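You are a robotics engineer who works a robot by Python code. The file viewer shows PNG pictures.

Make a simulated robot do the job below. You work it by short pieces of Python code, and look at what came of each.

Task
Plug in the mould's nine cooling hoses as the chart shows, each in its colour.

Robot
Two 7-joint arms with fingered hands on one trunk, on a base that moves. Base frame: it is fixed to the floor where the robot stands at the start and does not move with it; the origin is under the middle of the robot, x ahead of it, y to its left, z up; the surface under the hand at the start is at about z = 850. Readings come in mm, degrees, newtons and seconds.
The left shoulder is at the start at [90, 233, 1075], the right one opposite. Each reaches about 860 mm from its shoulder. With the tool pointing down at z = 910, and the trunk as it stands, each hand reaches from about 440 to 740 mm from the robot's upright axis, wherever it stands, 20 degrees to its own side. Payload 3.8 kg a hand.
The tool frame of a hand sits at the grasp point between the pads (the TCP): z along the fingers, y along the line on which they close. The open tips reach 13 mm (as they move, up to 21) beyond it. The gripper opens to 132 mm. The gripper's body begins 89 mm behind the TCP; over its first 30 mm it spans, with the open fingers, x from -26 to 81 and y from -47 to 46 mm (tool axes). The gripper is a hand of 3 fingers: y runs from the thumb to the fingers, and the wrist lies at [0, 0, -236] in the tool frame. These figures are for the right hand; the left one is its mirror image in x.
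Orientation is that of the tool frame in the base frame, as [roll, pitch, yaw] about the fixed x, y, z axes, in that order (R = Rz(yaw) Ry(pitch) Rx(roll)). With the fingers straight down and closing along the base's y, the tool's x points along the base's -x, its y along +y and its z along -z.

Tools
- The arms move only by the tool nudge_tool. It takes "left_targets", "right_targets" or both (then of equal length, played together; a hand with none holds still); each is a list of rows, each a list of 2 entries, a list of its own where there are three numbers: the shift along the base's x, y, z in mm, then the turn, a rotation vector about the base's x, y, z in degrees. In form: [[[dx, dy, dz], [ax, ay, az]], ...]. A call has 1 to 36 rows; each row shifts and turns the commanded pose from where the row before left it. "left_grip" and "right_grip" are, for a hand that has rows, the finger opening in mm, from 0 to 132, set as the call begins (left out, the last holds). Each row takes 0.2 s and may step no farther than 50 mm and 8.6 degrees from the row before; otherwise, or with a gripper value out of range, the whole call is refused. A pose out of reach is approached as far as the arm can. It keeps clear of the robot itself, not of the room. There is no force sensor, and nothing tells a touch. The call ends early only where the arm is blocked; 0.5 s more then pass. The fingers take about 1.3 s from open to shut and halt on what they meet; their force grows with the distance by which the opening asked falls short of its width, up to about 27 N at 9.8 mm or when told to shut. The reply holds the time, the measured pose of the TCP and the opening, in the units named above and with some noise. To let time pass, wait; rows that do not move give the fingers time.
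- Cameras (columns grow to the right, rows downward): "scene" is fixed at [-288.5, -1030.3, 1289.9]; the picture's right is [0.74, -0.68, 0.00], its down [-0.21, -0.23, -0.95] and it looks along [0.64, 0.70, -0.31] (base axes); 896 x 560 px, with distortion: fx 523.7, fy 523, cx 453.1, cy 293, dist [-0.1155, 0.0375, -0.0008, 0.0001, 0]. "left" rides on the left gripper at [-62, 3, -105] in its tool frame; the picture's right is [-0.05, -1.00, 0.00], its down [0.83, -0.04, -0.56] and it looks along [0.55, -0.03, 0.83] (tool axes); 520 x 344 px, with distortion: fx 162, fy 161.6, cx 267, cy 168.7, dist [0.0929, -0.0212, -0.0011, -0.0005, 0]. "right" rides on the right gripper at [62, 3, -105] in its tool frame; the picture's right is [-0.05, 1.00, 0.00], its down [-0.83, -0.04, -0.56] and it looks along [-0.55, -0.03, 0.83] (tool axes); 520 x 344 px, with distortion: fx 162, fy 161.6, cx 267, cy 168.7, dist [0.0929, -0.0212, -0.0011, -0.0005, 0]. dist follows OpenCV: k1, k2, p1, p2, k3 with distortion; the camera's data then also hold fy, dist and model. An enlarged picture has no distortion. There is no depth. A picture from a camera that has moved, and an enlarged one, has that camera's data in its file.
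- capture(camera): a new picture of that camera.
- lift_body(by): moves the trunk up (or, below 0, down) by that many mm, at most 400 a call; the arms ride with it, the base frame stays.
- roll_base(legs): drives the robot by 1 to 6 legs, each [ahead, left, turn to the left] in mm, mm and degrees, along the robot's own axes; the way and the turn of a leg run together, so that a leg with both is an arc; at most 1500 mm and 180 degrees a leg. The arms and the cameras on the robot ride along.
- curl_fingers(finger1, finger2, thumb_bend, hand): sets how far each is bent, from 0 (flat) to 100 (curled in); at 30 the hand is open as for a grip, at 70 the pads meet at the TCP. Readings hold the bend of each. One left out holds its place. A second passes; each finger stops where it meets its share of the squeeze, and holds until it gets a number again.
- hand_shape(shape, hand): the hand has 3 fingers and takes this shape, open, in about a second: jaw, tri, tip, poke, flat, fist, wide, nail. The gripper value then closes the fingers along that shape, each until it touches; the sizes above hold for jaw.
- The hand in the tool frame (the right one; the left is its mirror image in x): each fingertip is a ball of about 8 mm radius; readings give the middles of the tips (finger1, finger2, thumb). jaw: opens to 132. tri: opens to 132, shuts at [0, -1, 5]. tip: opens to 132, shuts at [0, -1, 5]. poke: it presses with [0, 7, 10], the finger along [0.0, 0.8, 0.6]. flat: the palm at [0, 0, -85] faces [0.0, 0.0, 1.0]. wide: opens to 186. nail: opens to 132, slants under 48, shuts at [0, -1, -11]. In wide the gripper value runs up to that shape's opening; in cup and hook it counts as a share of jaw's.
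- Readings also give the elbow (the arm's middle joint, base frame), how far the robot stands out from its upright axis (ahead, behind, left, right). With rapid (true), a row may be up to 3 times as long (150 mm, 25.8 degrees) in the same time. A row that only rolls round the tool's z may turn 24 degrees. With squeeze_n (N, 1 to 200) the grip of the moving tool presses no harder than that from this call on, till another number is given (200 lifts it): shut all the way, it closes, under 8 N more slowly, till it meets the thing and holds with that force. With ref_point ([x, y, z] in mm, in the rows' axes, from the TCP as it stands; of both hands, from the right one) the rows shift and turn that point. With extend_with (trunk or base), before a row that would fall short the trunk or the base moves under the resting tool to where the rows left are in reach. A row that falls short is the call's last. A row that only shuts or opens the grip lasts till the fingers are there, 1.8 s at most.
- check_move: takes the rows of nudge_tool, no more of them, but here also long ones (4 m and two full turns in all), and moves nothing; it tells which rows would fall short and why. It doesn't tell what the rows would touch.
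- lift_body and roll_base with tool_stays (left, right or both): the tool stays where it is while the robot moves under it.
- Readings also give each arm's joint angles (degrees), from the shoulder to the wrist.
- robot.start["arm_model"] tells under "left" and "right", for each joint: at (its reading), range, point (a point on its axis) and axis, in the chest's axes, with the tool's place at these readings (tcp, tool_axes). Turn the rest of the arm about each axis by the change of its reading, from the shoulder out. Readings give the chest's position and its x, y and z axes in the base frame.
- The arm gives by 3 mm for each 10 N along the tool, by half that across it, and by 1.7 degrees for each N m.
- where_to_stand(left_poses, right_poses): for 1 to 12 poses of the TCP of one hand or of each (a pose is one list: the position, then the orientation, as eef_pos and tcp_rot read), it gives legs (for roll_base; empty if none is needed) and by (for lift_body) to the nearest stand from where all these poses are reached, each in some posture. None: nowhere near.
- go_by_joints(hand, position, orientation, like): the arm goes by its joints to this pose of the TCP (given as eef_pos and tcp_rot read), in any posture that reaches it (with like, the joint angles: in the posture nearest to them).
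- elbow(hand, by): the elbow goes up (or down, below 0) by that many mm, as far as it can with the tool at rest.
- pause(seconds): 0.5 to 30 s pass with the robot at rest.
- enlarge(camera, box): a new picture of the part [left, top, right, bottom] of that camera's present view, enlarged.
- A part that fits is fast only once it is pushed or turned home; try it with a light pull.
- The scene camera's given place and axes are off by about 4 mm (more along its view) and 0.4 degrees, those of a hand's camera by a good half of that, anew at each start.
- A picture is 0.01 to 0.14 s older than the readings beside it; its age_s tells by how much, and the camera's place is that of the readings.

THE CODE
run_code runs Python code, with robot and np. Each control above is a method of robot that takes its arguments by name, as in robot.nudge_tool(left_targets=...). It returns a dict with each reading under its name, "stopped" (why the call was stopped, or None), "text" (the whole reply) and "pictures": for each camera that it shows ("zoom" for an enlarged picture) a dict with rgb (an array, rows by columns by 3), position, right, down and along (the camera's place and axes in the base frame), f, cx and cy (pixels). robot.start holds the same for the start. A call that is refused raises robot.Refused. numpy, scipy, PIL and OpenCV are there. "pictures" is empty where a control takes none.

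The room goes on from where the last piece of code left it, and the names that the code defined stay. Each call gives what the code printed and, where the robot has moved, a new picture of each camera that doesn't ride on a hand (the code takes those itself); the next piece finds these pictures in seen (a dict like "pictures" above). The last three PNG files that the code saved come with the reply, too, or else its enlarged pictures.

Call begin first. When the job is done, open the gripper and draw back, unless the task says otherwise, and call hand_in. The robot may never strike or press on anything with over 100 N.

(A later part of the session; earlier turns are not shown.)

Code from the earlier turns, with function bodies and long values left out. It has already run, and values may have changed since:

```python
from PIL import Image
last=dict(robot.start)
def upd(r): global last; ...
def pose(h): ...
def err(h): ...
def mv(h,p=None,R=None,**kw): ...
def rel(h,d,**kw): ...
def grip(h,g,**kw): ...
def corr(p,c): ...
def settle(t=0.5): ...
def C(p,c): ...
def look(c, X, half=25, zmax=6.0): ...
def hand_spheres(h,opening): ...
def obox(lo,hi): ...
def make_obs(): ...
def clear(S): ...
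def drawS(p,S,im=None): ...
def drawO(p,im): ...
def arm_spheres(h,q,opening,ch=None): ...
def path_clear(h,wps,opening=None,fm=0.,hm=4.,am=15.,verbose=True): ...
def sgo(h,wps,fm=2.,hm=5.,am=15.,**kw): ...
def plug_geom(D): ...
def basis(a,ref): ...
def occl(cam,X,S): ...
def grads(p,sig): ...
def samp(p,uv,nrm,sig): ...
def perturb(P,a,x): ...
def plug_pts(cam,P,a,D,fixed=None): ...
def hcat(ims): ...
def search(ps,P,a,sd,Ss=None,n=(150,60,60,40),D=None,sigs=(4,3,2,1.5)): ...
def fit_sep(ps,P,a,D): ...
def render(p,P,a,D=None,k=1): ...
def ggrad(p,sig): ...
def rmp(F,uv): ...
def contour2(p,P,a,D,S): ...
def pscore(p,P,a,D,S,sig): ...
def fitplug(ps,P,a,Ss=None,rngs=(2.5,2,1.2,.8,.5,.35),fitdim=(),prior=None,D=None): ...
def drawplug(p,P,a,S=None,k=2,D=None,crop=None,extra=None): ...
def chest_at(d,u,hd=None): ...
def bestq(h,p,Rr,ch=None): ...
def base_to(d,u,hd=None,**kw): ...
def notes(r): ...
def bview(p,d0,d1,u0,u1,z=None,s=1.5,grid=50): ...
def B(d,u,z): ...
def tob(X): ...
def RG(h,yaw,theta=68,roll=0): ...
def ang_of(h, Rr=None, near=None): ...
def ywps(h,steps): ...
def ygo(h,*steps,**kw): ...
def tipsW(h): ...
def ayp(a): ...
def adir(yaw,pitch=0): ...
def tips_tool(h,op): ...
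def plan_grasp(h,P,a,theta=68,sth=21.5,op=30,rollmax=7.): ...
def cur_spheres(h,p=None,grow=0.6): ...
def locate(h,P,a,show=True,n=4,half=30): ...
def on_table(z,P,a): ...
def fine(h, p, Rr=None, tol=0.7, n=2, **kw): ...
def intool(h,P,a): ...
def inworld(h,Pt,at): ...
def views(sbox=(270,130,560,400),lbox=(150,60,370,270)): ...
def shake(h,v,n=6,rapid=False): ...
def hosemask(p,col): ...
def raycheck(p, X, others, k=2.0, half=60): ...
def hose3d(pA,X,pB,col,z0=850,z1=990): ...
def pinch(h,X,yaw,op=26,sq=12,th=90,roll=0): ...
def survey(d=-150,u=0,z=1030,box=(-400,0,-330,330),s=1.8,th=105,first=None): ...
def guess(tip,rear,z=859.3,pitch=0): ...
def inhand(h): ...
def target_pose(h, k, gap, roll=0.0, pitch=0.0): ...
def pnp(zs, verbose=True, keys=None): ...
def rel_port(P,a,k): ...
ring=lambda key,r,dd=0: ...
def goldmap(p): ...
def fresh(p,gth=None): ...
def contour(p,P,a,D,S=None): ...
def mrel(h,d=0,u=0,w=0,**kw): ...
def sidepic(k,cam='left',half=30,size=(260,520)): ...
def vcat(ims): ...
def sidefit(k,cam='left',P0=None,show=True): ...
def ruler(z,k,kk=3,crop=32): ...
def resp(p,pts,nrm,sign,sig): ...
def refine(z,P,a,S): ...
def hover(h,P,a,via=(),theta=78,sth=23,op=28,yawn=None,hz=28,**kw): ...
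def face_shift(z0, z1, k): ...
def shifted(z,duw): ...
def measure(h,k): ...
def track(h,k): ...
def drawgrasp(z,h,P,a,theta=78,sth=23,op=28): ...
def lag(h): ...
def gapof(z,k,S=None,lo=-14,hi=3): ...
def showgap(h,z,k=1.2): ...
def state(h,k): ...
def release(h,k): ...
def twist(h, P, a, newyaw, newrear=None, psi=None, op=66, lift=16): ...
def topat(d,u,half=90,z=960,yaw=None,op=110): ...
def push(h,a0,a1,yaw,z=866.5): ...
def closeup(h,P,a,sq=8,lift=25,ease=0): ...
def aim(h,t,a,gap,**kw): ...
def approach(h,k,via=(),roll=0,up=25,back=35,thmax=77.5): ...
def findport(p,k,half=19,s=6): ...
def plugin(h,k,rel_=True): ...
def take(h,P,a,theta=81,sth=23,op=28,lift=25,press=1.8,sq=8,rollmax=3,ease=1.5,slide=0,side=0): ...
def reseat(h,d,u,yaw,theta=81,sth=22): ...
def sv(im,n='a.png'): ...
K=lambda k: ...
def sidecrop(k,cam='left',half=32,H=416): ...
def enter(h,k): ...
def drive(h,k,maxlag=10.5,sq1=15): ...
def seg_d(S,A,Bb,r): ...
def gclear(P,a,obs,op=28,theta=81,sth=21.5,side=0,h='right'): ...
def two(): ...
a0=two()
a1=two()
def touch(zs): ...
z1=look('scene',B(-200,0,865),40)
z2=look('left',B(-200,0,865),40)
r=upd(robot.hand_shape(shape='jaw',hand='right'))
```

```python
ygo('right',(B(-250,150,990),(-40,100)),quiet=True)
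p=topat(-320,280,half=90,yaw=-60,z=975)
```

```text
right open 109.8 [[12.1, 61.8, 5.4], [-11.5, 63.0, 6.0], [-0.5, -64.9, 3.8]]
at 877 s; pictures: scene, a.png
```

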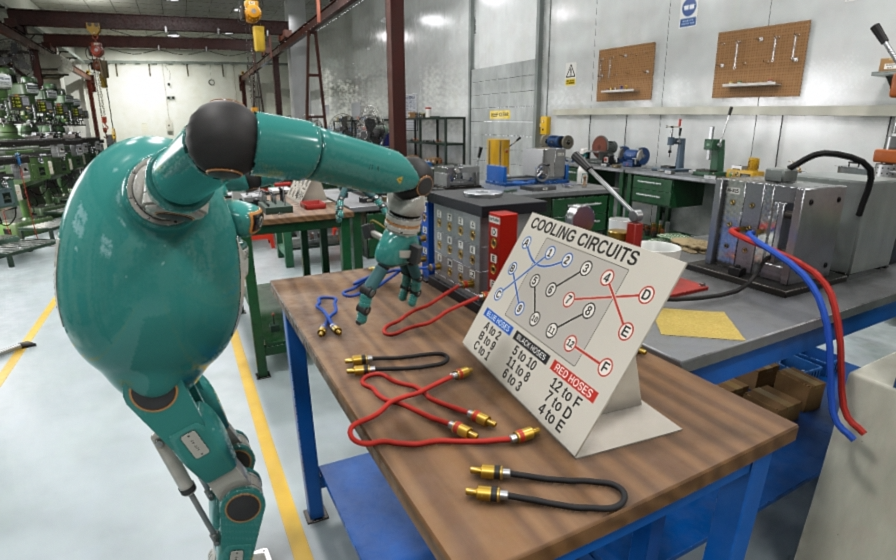

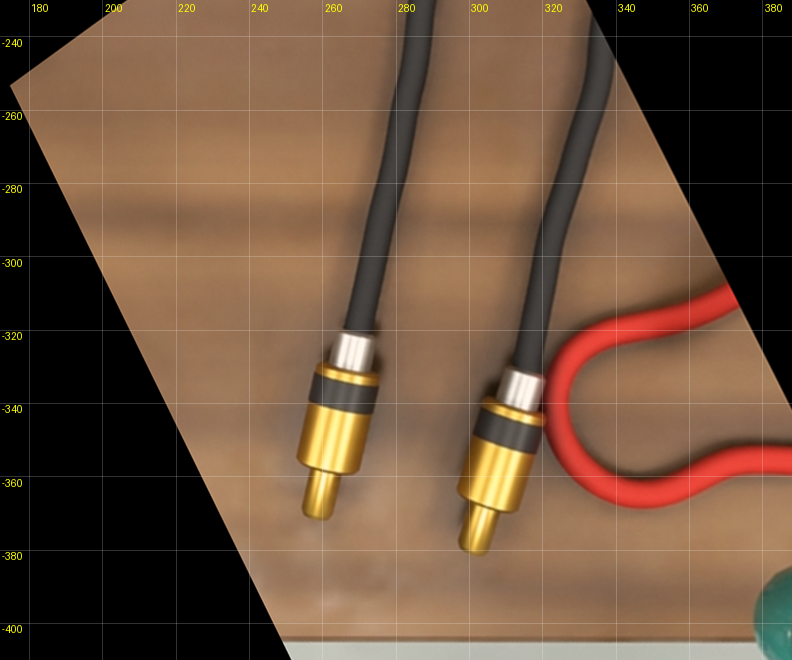

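```python
P,a=guess((-371.5,258.5),(-321,270))
P,a,im=hover('right',P,a,theta=87,hz=30,op=26,yawn=-195)
im2=take('right',P,a,theta=87,sth=21,op=26,press=1.3,ease=0.7,sq=10,rollmax=4); sv(im2,'b.png')
for i in range(2):
    if last['right_opening']<5: break
    rel('right',[0,0,25],step=8,quiet=True); settle(); print(last['right_opening'],last['right_fingertips']); im=inhand('right')
sv(im)
```

```text
plug [-359.5  260.6  857.4] [167.4   1.6] scores [0.287, 0.286, 0.286, 0.286]
on table [-358.1  260.9  860. ] -0.0192 q [80.1, 97.6, -89.8, 127.9, 89.6, -68.6, 150.6]
standing [-2.1  0.4 -1.2]
zo 1.5 ang [167.4  87.    2.5] at [ 2.2 -0.7  0.4] cmd [ 2.1 -0.4 -0.1] tips z [860.8 862.1 861.2]
plug [-357.8  260.6  855.8] [167.3   1.3] scores [0.286]
plug moved 2.4
right open 13.4 [[12.0, 12.4, 5.1], [-11.7, 15.0, 4.8], [0.0, -15.9, 4.3]]
settled 12.5 [[12.0, 12.4, 5.1], [-11.8, 14.7, 5.1], [0.0, -14.7, 3.8]] [860.3 861.5 861. ]
lifted 12.4 [[12.0, 12.4, 5.1], [-11.8, 15.1, 4.8], [0.0, -14.7, 3.8]]
plug [-358.1  260.7  882. ] [167.2   2. ] scores [0.276, 0.276, 0.276]
in hand P [-24.1  -0.7   9.6] theta 89.3 side 0.1 s [36.2 12.4 24.2] rad [13.9 16.6 15. ] lat [17.2 16.4 21.7]
12.1 [[12.0, 12.4, 5.1], [-11.8, 15.1, 4.8], [0.0, -14.7, 3.8]]
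plug [-358.7  260.7  905.2] [167.1   2.4] scores [0.303, 0.303, 0.058]
in hand P [-24.    0.6  11.2] theta 89.6 side 0.0 s [36.  12.2 24. ] rad [13.2 15.9 16.9] lat [26.5 23.6 25.5]
12.1 [[12.0, 12.4, 5.1], [-11.8, 15.1, 4.8], [0.0, -14.7, 3.8]]
plug [-358.7  261.5  931.4] [167.1   3.5] scores [0.29, 0.289, 0.287]
in hand P [-23.9   0.9  10.5] theta 90.7 side -0.0 s [35.9 12.1 23.8] rad [12.9 15.4 17.1] lat [26.9 22.3 24.1]
at 894 s; pictures: scene, b.png, a.png
```

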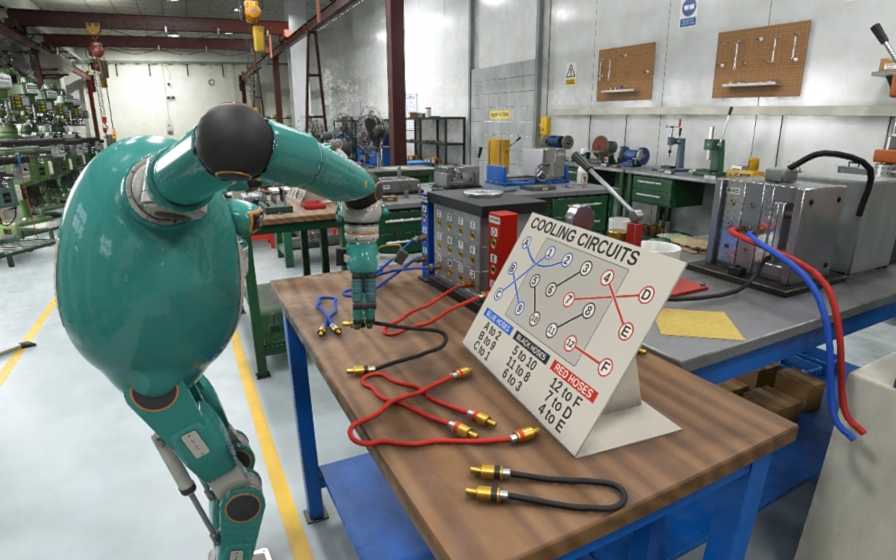

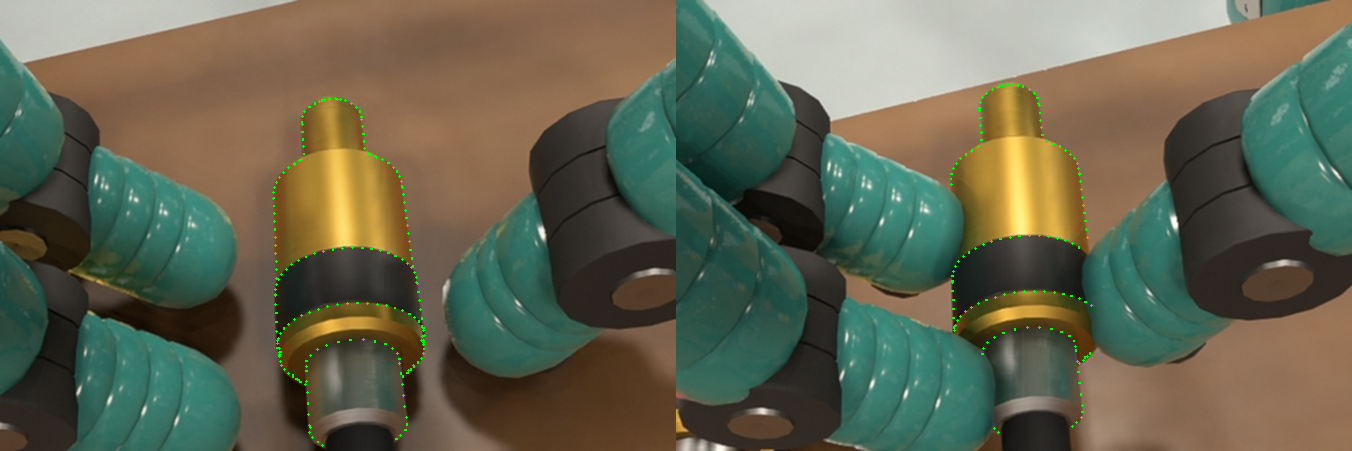

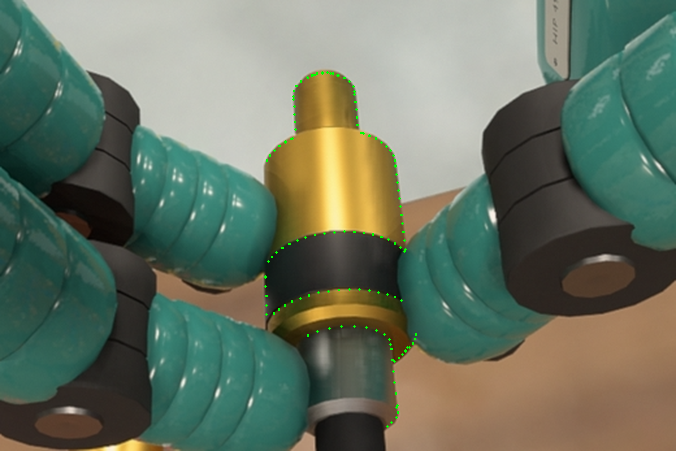

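```python
okk=ygo('right',(B(-350,295,918),(-190,86)),(B(-345,350,908),(-175,86)),(B(-300,375,912),(-145,86)),(B(-255,345,915),(-100,86)),(B(-238,270,920),(-45,86)),step=25,quiet=True)
print(okk,last['right_opening'])
sv(Image.fromarray(look('scene',B(-280,220,880),130)['rgb']))
```

```text
True 0.0
at 899 s; pictures: scene, a.png
```

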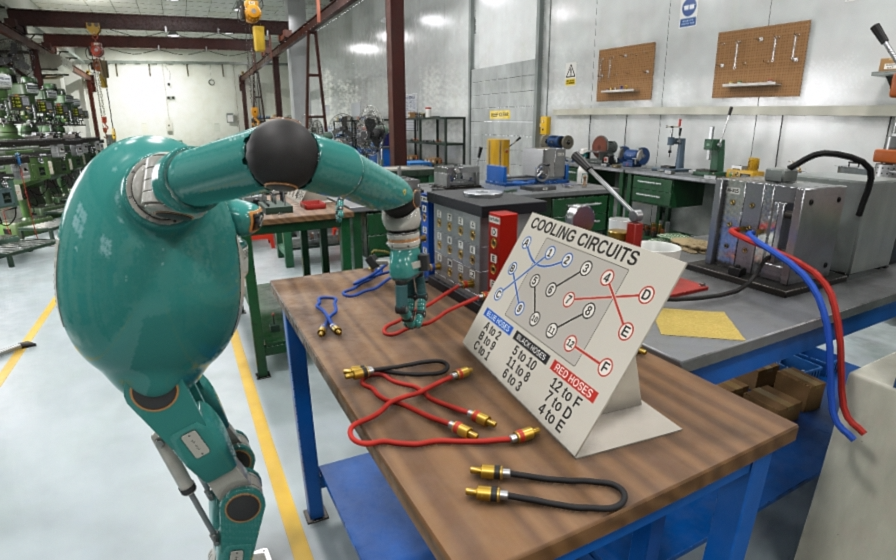

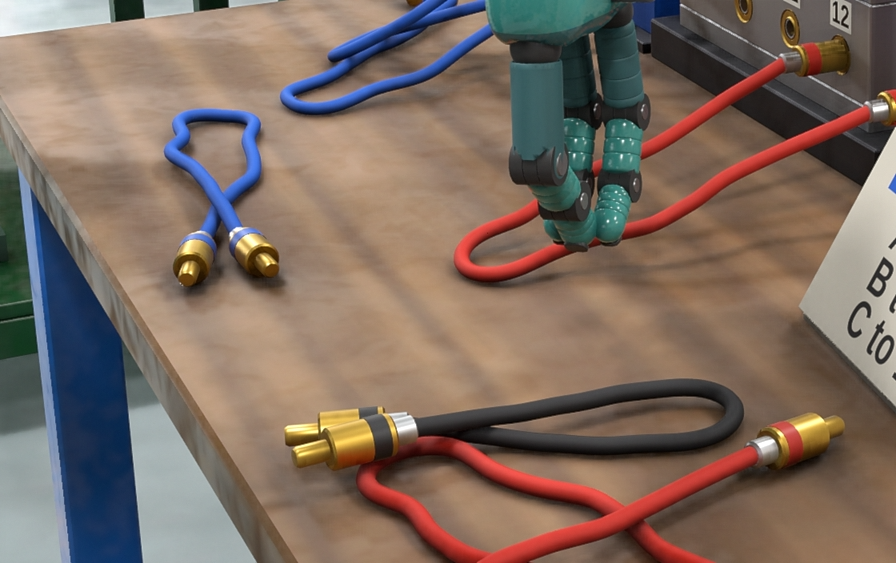

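```python
rel('right',[0,0,50],step=15,quiet=True,grip=60,squeeze_n=200)
pS=look('scene',B(-340,330,865),45)
p=topat(-320,325,half=90,yaw=-120,z=975)
sv(Image.fromarray(pS['rgb']),'b.png')
```

```text
right open 109.3 [[12.4, 62.1, 6.1], [-12.0, 62.1, 6.4], [0.2, -63.6, 4.5]]
at 905 s; pictures: scene, a.png, b.png
```

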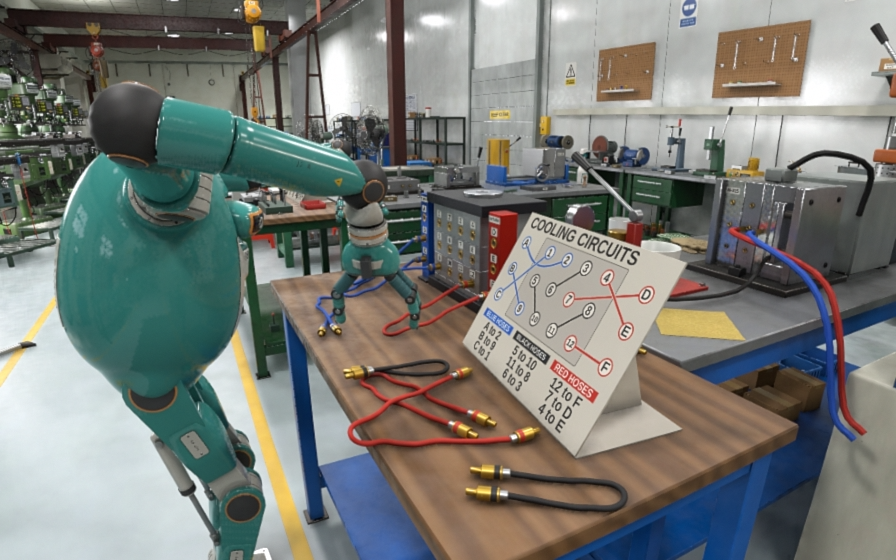

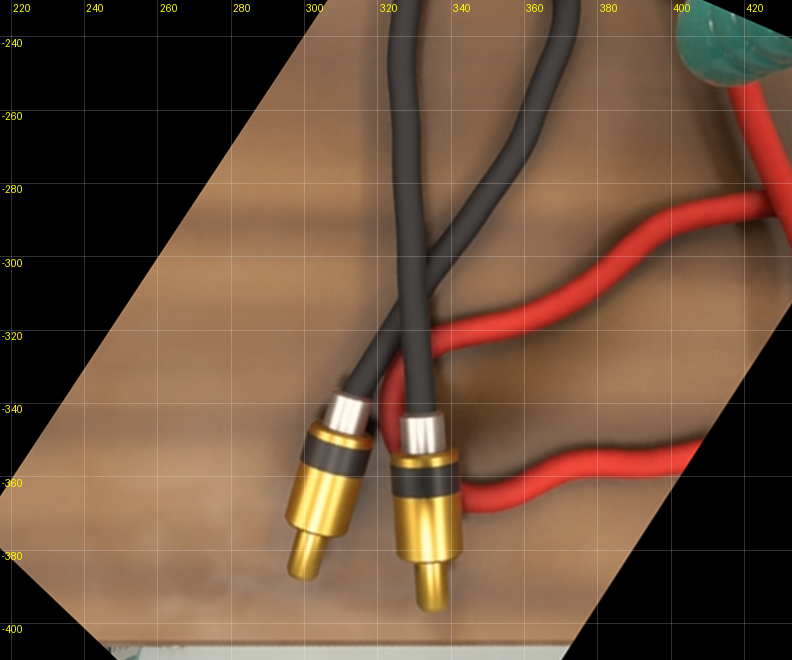

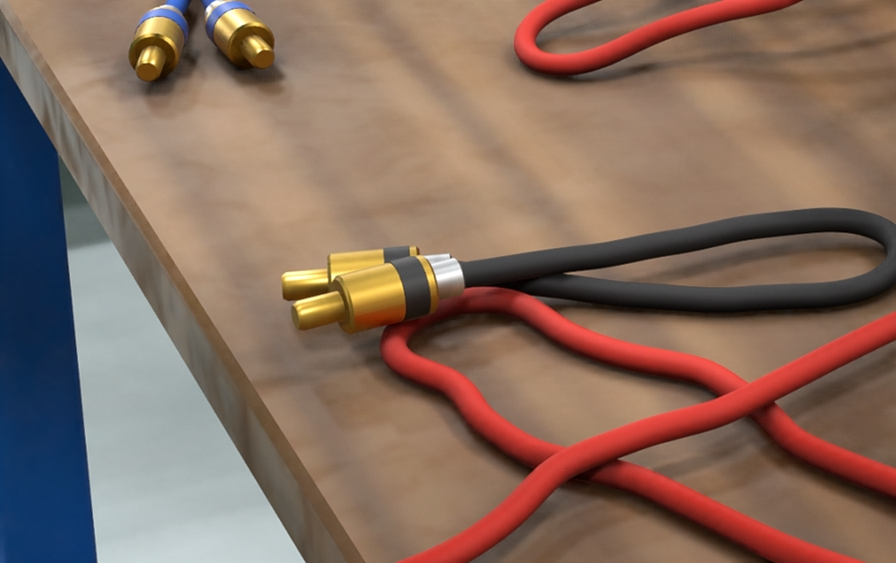

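```python
ygo('right',(B(-290,335,975),(-180,100)),quiet=True)
p=look('right',B(-260,340,859),95); bview(p,-400,-160,220,460,z=859,s=3.2,grid=20).save('a.png')
pS=look('scene',B(-270,330,865),75); pL=look('left',B(-270,330,865),60)
sv(hcat([Image.fromarray(pS['rgb']),Image.fromarray(pL['rgb']).rotate(180)]),'b.png')
```

```text
at 907 s; pictures: scene, a.png, b.png
```

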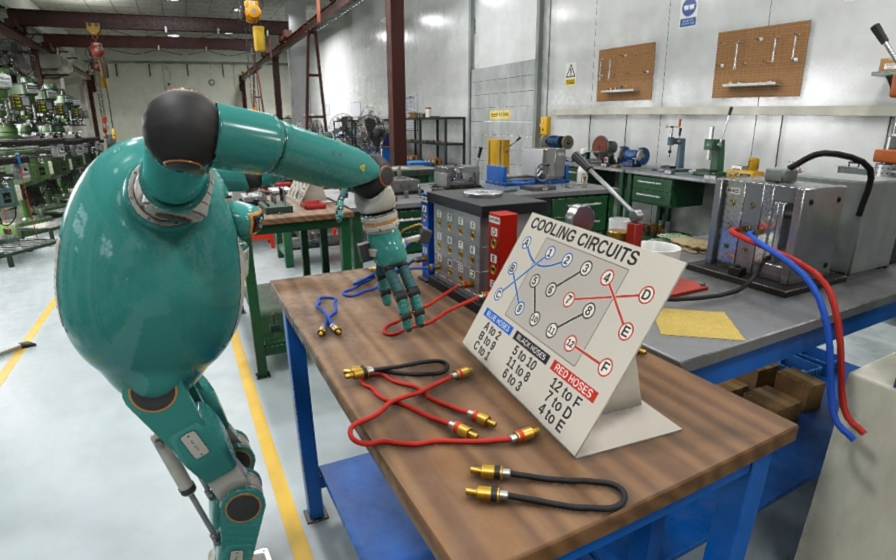

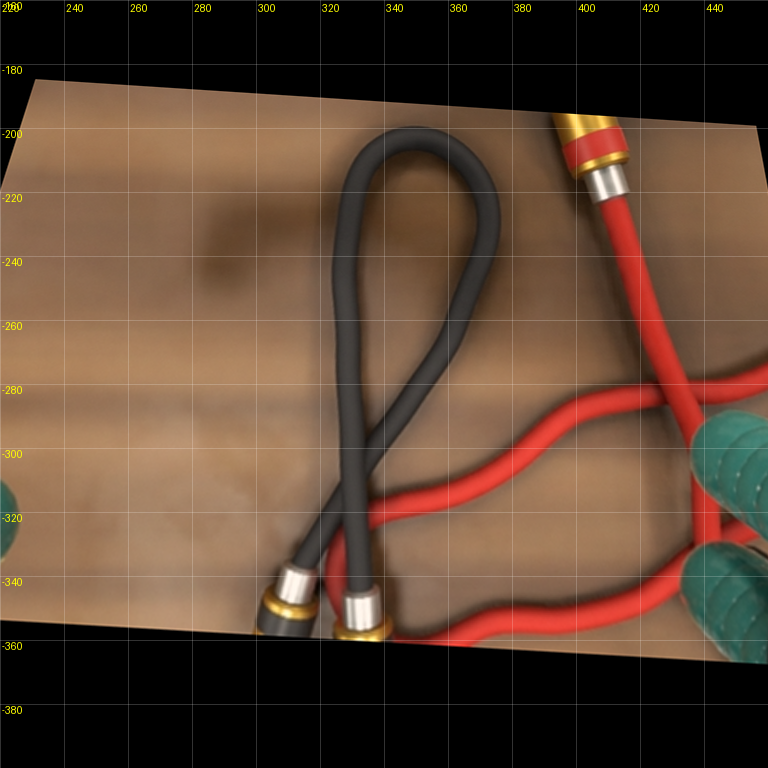

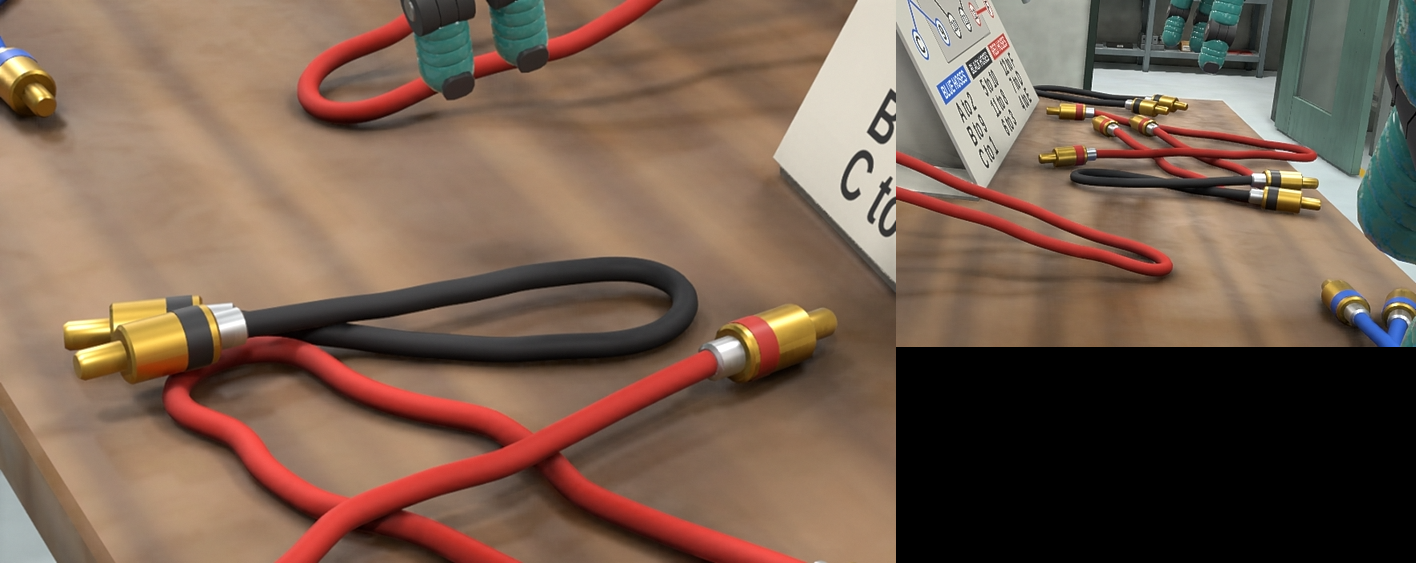

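```python
for X in (B(-225,329,859),B(-240,327.5,859),B(-260,328,859)):
    print('--',tob(X)); c=hose3d(p,X,pS,'black',z1=890); c2=hose3d(p,X,pL,'black',z1=890)
```

```text
-- [-225.  329.  859.]
cand [-224.9  328.9  857.5] width 7.0
cand [-225.   329.   859.2] width 12.5
-- [-240.   327.5  859. ]
cand [-240.   327.5  858.5] width 7.0
cand [-240.   327.5  859.2] width 11.5
-- [-260.  328.  859.]
cand [-260.   328.   858.5] width 5.0
cand [-260.1  327.9  857.2] width 4.5
cand [-259.8  328.2  862. ] width 1.0
at 907 s; pictures: none, as the robot has not moved
```

```python
ygo('right',(B(-290,335,960),(-90,90)),(B(-300,331,930),(0,90)),quiet=True,grip=26,squeeze_n=200)
im=pinch('right',B(-300,331,863.5),0,op=26,sq=12)
print(last['right_opening'],last['right_fingertips'])
pS=look('scene',B(-300,330,890),90)
sv(hcat([im,Image.fromarray(pS['rgb']).resize((640,400))]))
```

```text
right open 2.4 [[11.7, 12.7, 6.0], [-12.4, 8.5, 7.0], [-0.2, -14.3, 5.0]]
1.7 [[11.9, 9.1, 4.9], [-12.0, 7.6, 6.0], [-0.3, -14.0, 4.1]]
at 918 s; pictures: scene, a.png
```

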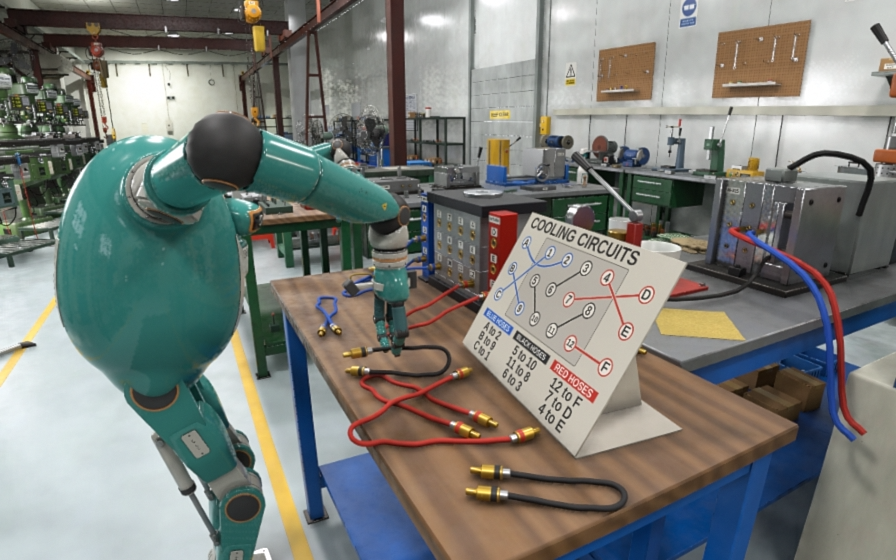

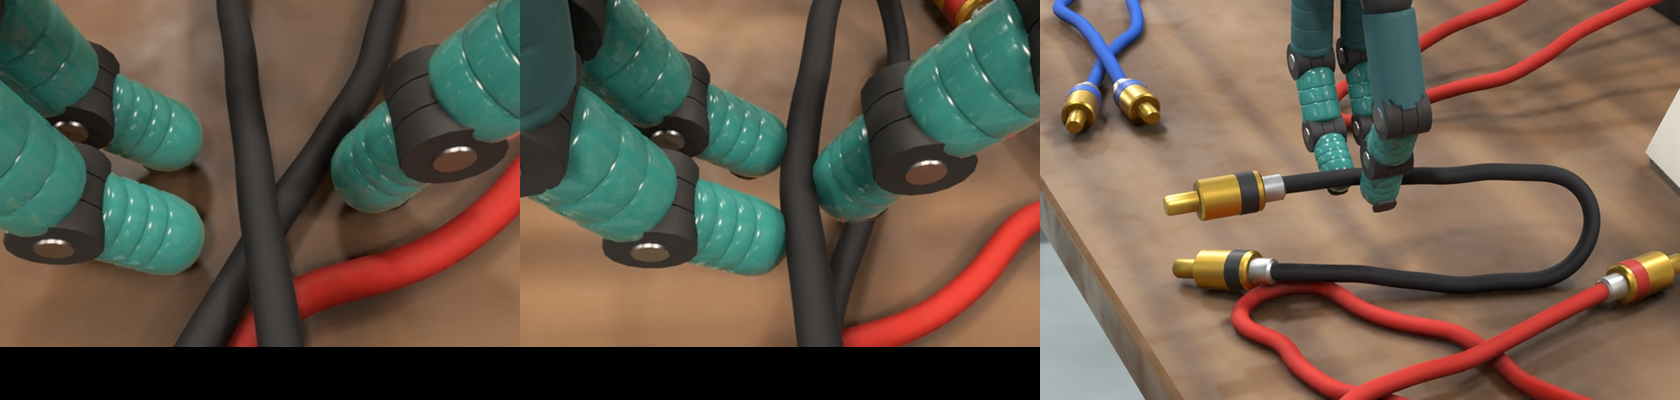

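```python
ims=[]
for dz in (50,50,50):
    rel('right',[0,0,dz] ,step=12,quiet=True); print(last['right_opening'],last['right_fingertips'])
    ims.append(Image.fromarray(look('scene',B(-280,330,950),130)['rgb']).resize((640,400)))
sv(hcat(ims))
```

```text
1.7 [[11.3, 7.5, 5.1], [-12.0, 7.6, 6.0], [-0.1, -13.0, 4.8]]
1.7 [[11.3, 7.5, 5.1], [-12.0, 7.6, 6.0], [-0.1, -13.0, 4.8]]
1.7 [[11.3, 7.5, 5.1], [-12.0, 7.6, 6.0], [-0.1, -13.0, 4.8]]
at 924 s; pictures: scene, a.png
```

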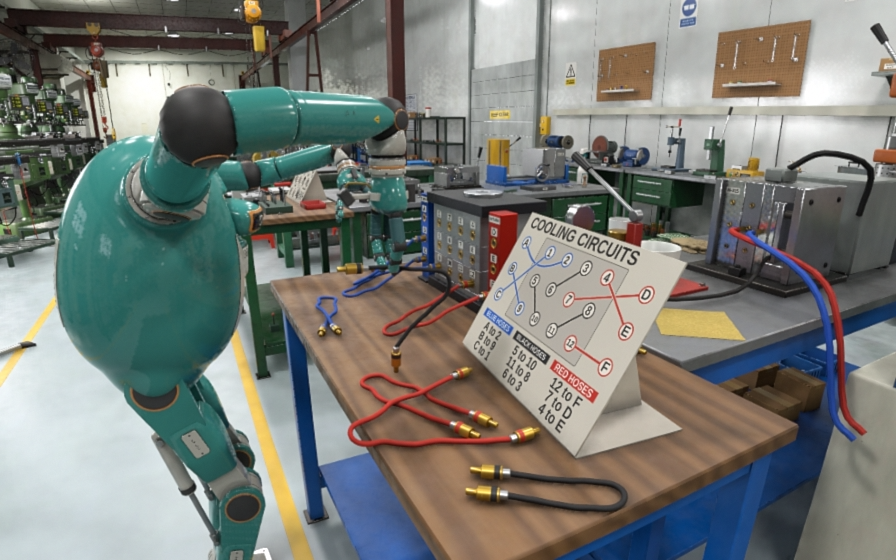

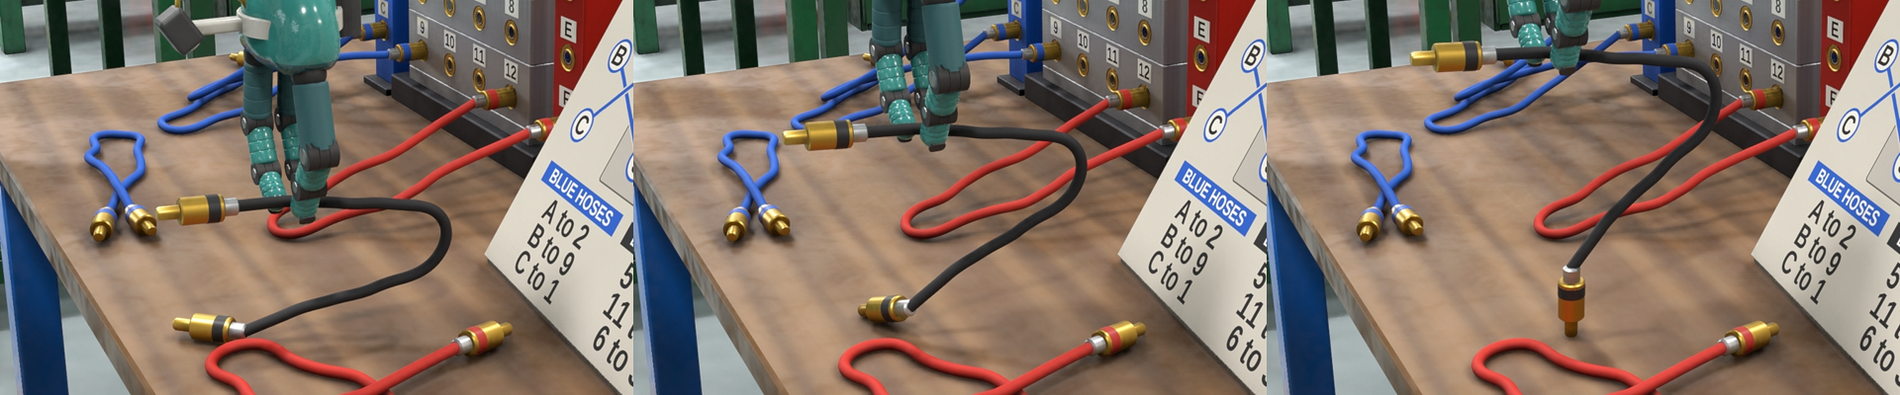

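```python
print(tob(pose('right')[0]),ang_of('right'))
okk=ygo('right',(B(-290,320,1085),(-20,90)),(B(-250,180,1085),(-100,90)),(B(-190,20,1085),(-150,90)),(B(-135,-20,1075),(-155,90)),step=18,astep=5)
settle(1.0)
sv(hcat([Image.fromarray(look('scene',B(-150,0,970),140)['rgb']),Image.fromarray(look('left',B(-150,0,960),150)['rgb']).rotate(180).resize((840,560))]))
```

```text
[-300.4  332.3 1057.4] [ 0. 90.  0.]
right [ 463.6  -24.8 1075.4] [-179.8   -0.1   10. ] e [ 1.3 -0.2  0.4] [ 0.2 -0.1 -0.1] open 1.6 q [107.5, 43.8, -77.4, 77.9, 104.8, -93.8, 123.0]
at 936 s; pictures: scene, a.png
```

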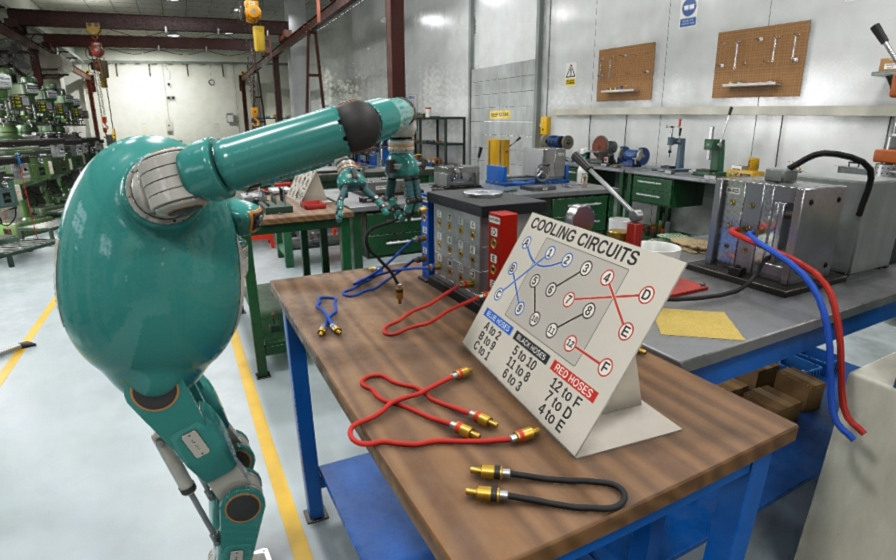

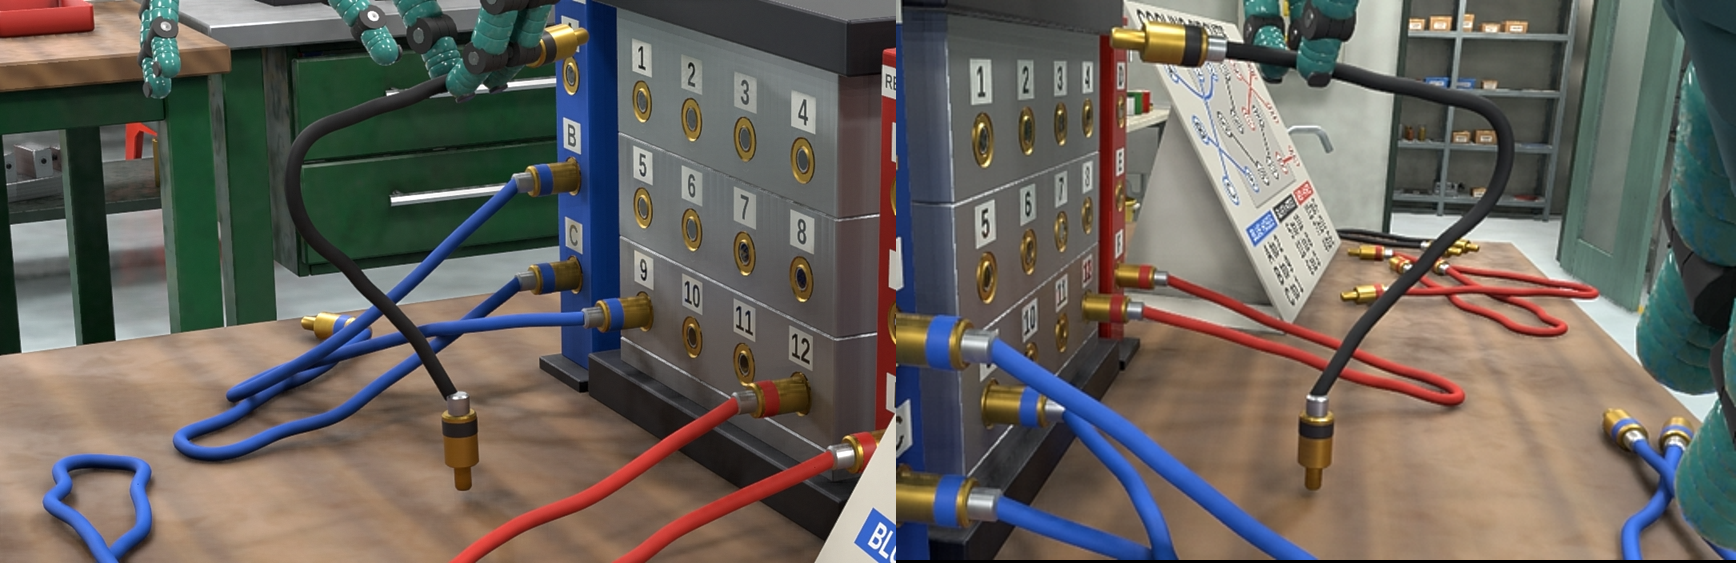

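```python
ims=[]
def snap(): ims.append(Image.fromarray(look('scene',B(-180,20,920),120)['rgb']).resize((630,394)))
ygo('right',(B(-130,-22,1052),None),(B(-165,8,1020),None),(B(-185,25,985),None),step=8,quiet=True); snap()
ygo('right',(B(-205,50,925),None),step=10,quiet=True); snap()
ygo('right',(B(-220,75,880),(-160,90)),step=10,quiet=True); snap()
sv(hcat(ims)); sv(Image.fromarray(look('left',B(-180,20,880),100)['rgb']).rotate(180),'b.png')
```

```text
at 944 s; pictures: scene, a.png, b.png
```

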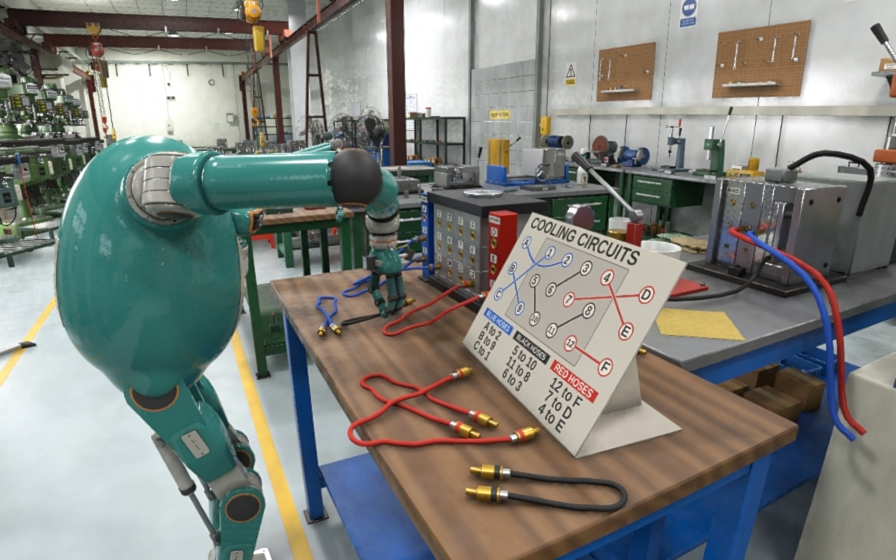

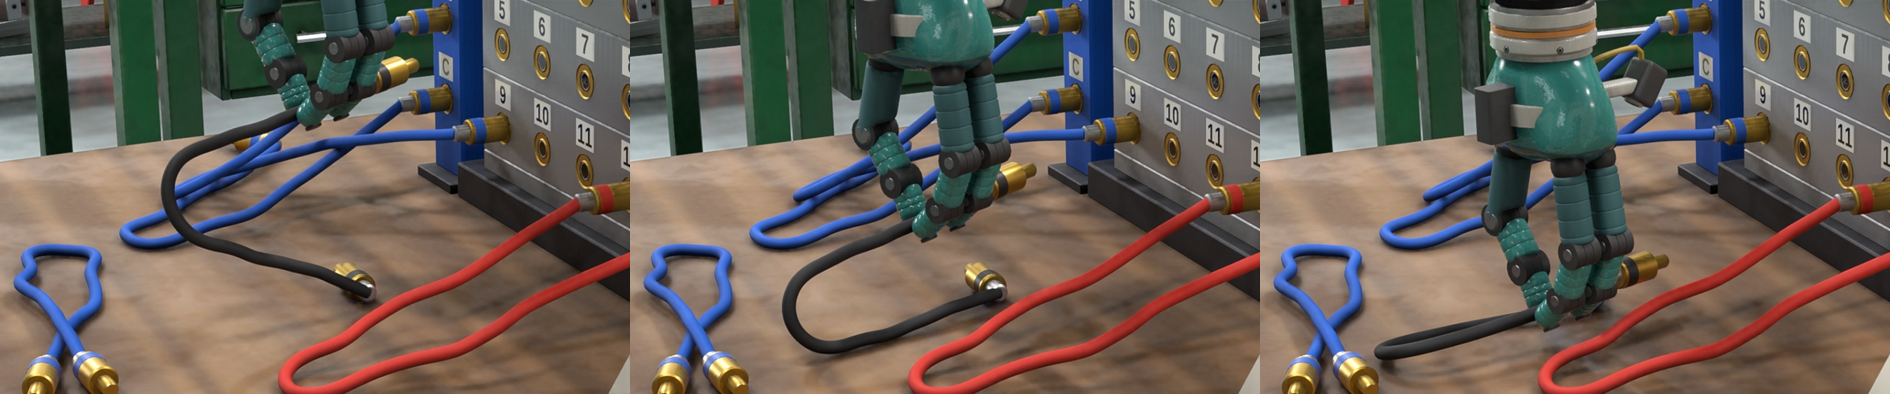

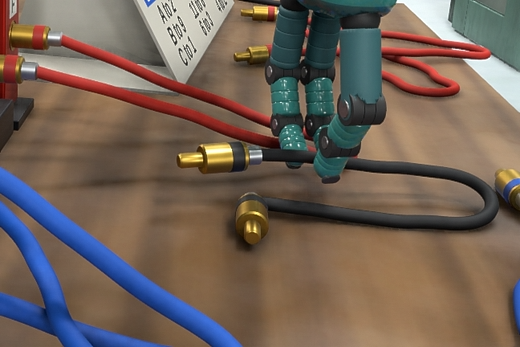

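```python
ims=[]
ygo('right',(B(-205,50,950),(-155,90)),(B(-170,0,1072),None),(B(-104,-32,1072),None),step=14,quiet=True); settle(1.5); snap()
ygo('right',(B(-106,-31,1053),None),(B(-140,-15,1035),None),(B(-180,3,1000),None),step=8,quiet=True); snap()
ygo('right',(B(-205,15,960),None),(B(-220,25,920),None),step=8,quiet=True); snap()
sv(hcat(ims)); sv(Image.fromarray(look('left',B(-180,20,880),100)['rgb']).rotate(180),'b.png')
```

```text
at 960 s; pictures: scene, a.png, b.png
```

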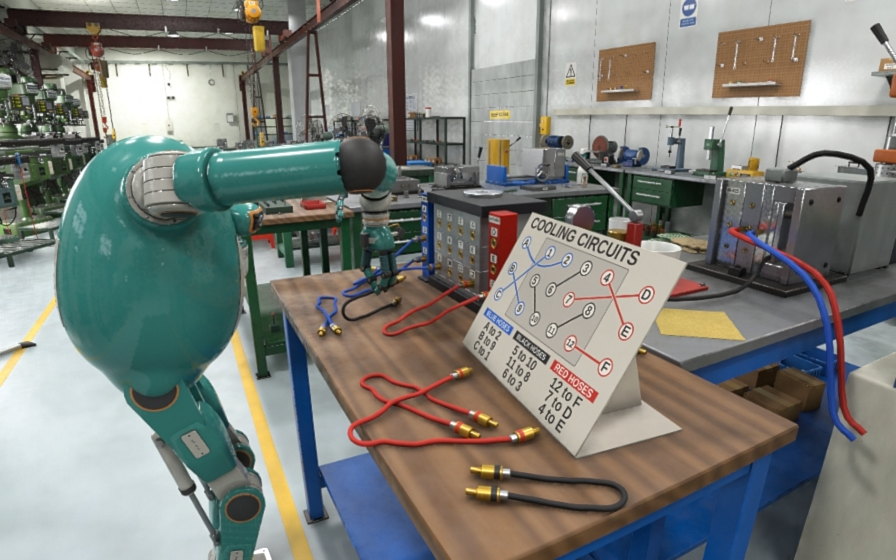

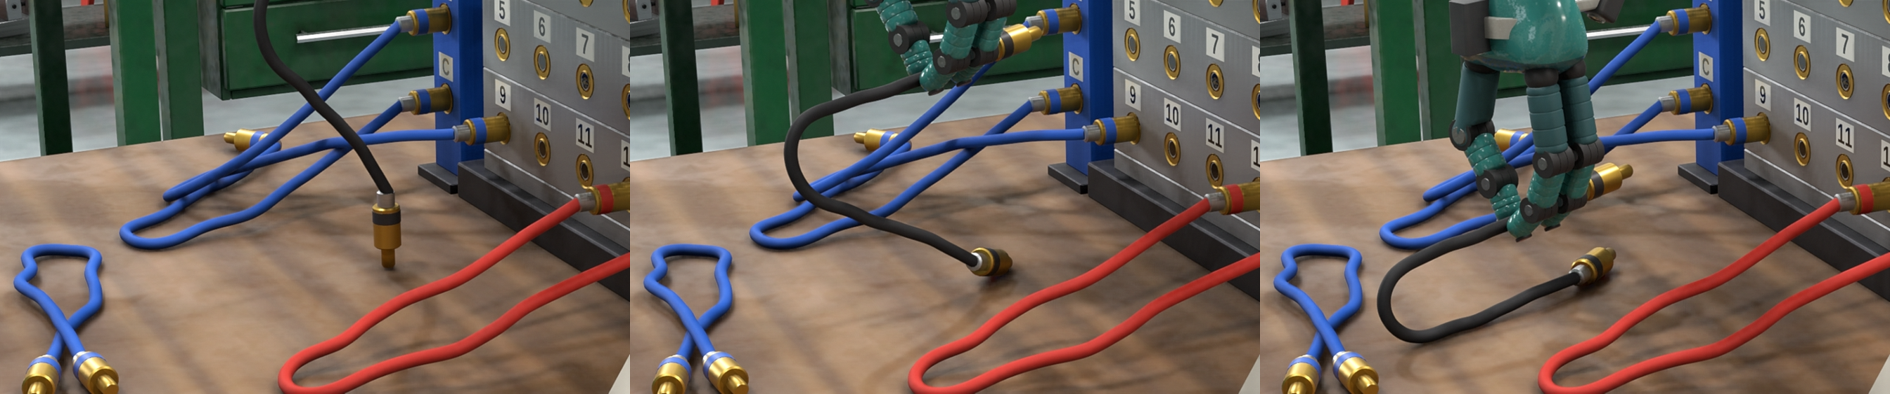

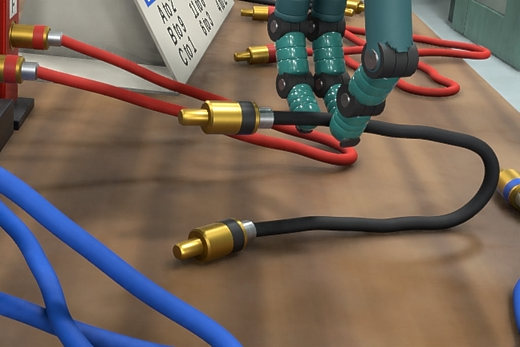

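```python
ims=[]
ygo('right',(B(-215,48,905),(-160,90,-20)),(B(-212,60,885),(-162,90,-30)),step=8,astep=4,quiet=True,squeeze_n=5,grip=0); snap()
grip('right',34,squeeze_n=200); snap()
ygo('right',(B(-212,75,950),(-160,90,0)),(B(-200,40,985),(-70,95)),quiet=True)
sv(hcat(ims),'b.png')
p=topat(-220,30,half=125,yaw=10,z=995)
```

```text
right open 34.2 [[11.7, 25.0, 5.1], [-11.7, 24.5, 5.1], [-0.2, -26.8, 4.2]]
right open 109.3 [[12.2, 62.3, 5.8], [-12.1, 62.5, 5.0], [0.6, -64.1, 3.6]]
at 971 s; pictures: scene, b.png, a.png
```

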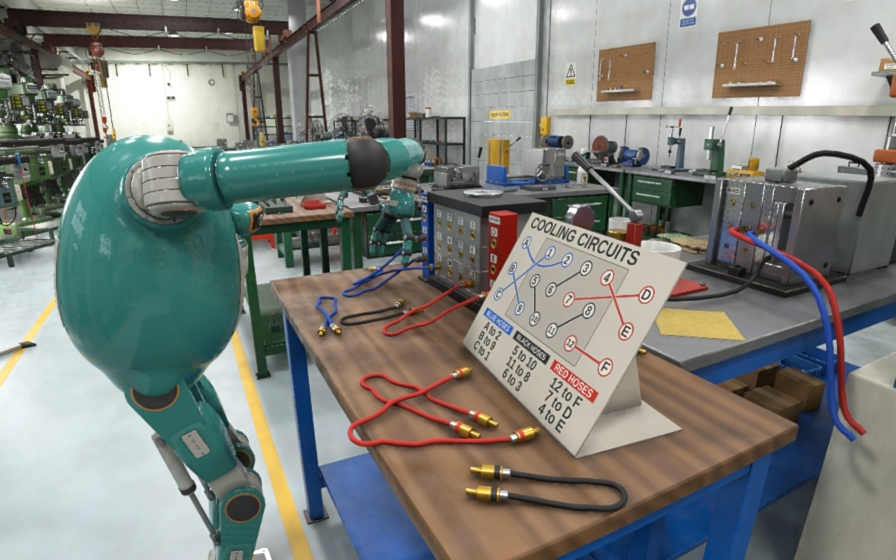

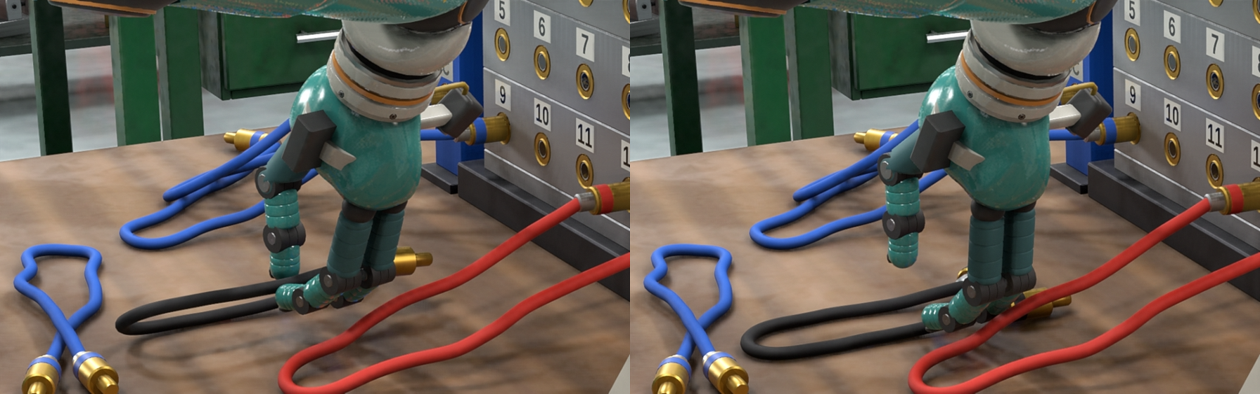

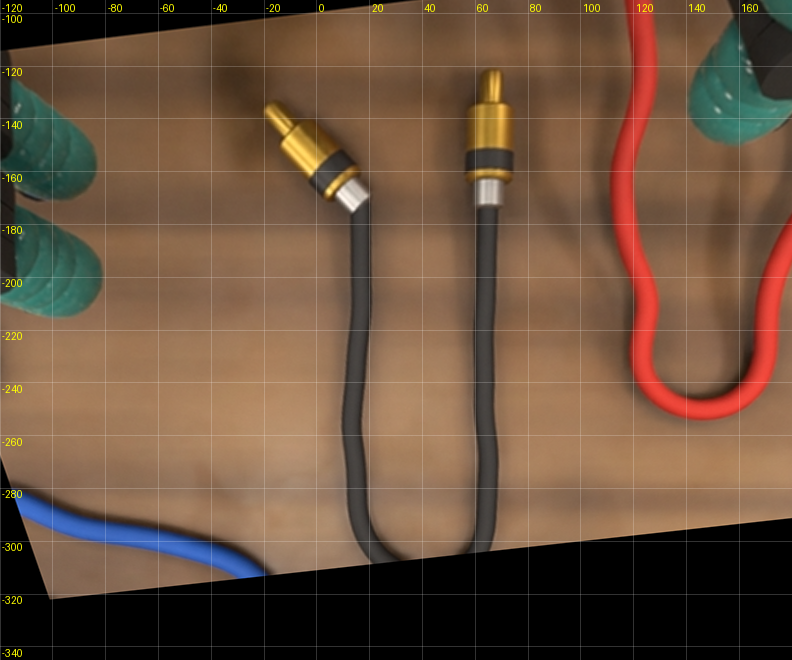

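```python
P,a=guess((-136,-17),(-172,17))
P,a,im=hover('right',P,a,theta=82,hz=30,op=26)
im2=take('right',P,a,theta=82,sth=21,op=26,press=1.3,ease=0.7,sq=9,rollmax=4); sv(im2,'b.png')
if last['right_opening']>8 and last['right_opening']<20:
    im=approach('right','11',via=[(B(-125,15,915),(15,80))],up=10); sv(im)
```

```text
plug [-143.6   -9.9  856.3] [43.1  1.6] scores [0.212, 0.212, 0.211, 0.081]
on table [-145.3   -8.2  860. ] -0.0273 q [81.9, 51.4, -73.5, 97.1, 86.3, -75.0, -69.9]
standing [ 0.6 -1.9 -0.4]
zo 2.1 ang [43.1 82.   4. ] at [-0.2  0.8  0.4] cmd [-0.6  1.9 -0.9] tips z [860.8 864.4 861.2]
plug [-144.1   -8.1  858. ] [43.2 -0.2] scores [0.228]
plug moved 1.3
right open 12.4 [[11.2, 12.2, 5.6], [-12.3, 15.2, 5.0], [0.1, -17.4, 4.1]]
settled 10.9 [[12.5, 13.0, 5.1], [-11.9, 13.9, 4.4], [0.0, -15.6, 4.2]] [859.6 863.7 860.3]
lifted 10.5 [[12.2, 12.2, 5.9], [-11.9, 13.9, 4.4], [0.0, -15.6, 4.2]]
plug [-143.5  -10.2  878.4] [42.7 -2.8] scores [0.248, 0.247, 0.247]
in hand P [-22.9  -1.9  15.1] theta 79.6 side -0.4 s [36.3 12.9 24.4] rad [14.1 17.9 15.4] lat [11.  28.5 25.3]
q [86.7, 44.4, -73.3, 80.7, 77.8, -78.6, -34.4] 10.5 pitch 2.1
tip [-29.2   0.9   1.6] ang [-0.5  2.2] port off [ 0.3 -0.6] score 0.245 theta 79.6 s [34.3 10.9 22.2]
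tip [-20.3   0.1  -0.6] ang [0.1 2.1] port off [-0.6  0.3] score 0.238 theta 79.6 s [35.8 12.4 23.8]
at 986 s; pictures: scene, b.png, a.png
```

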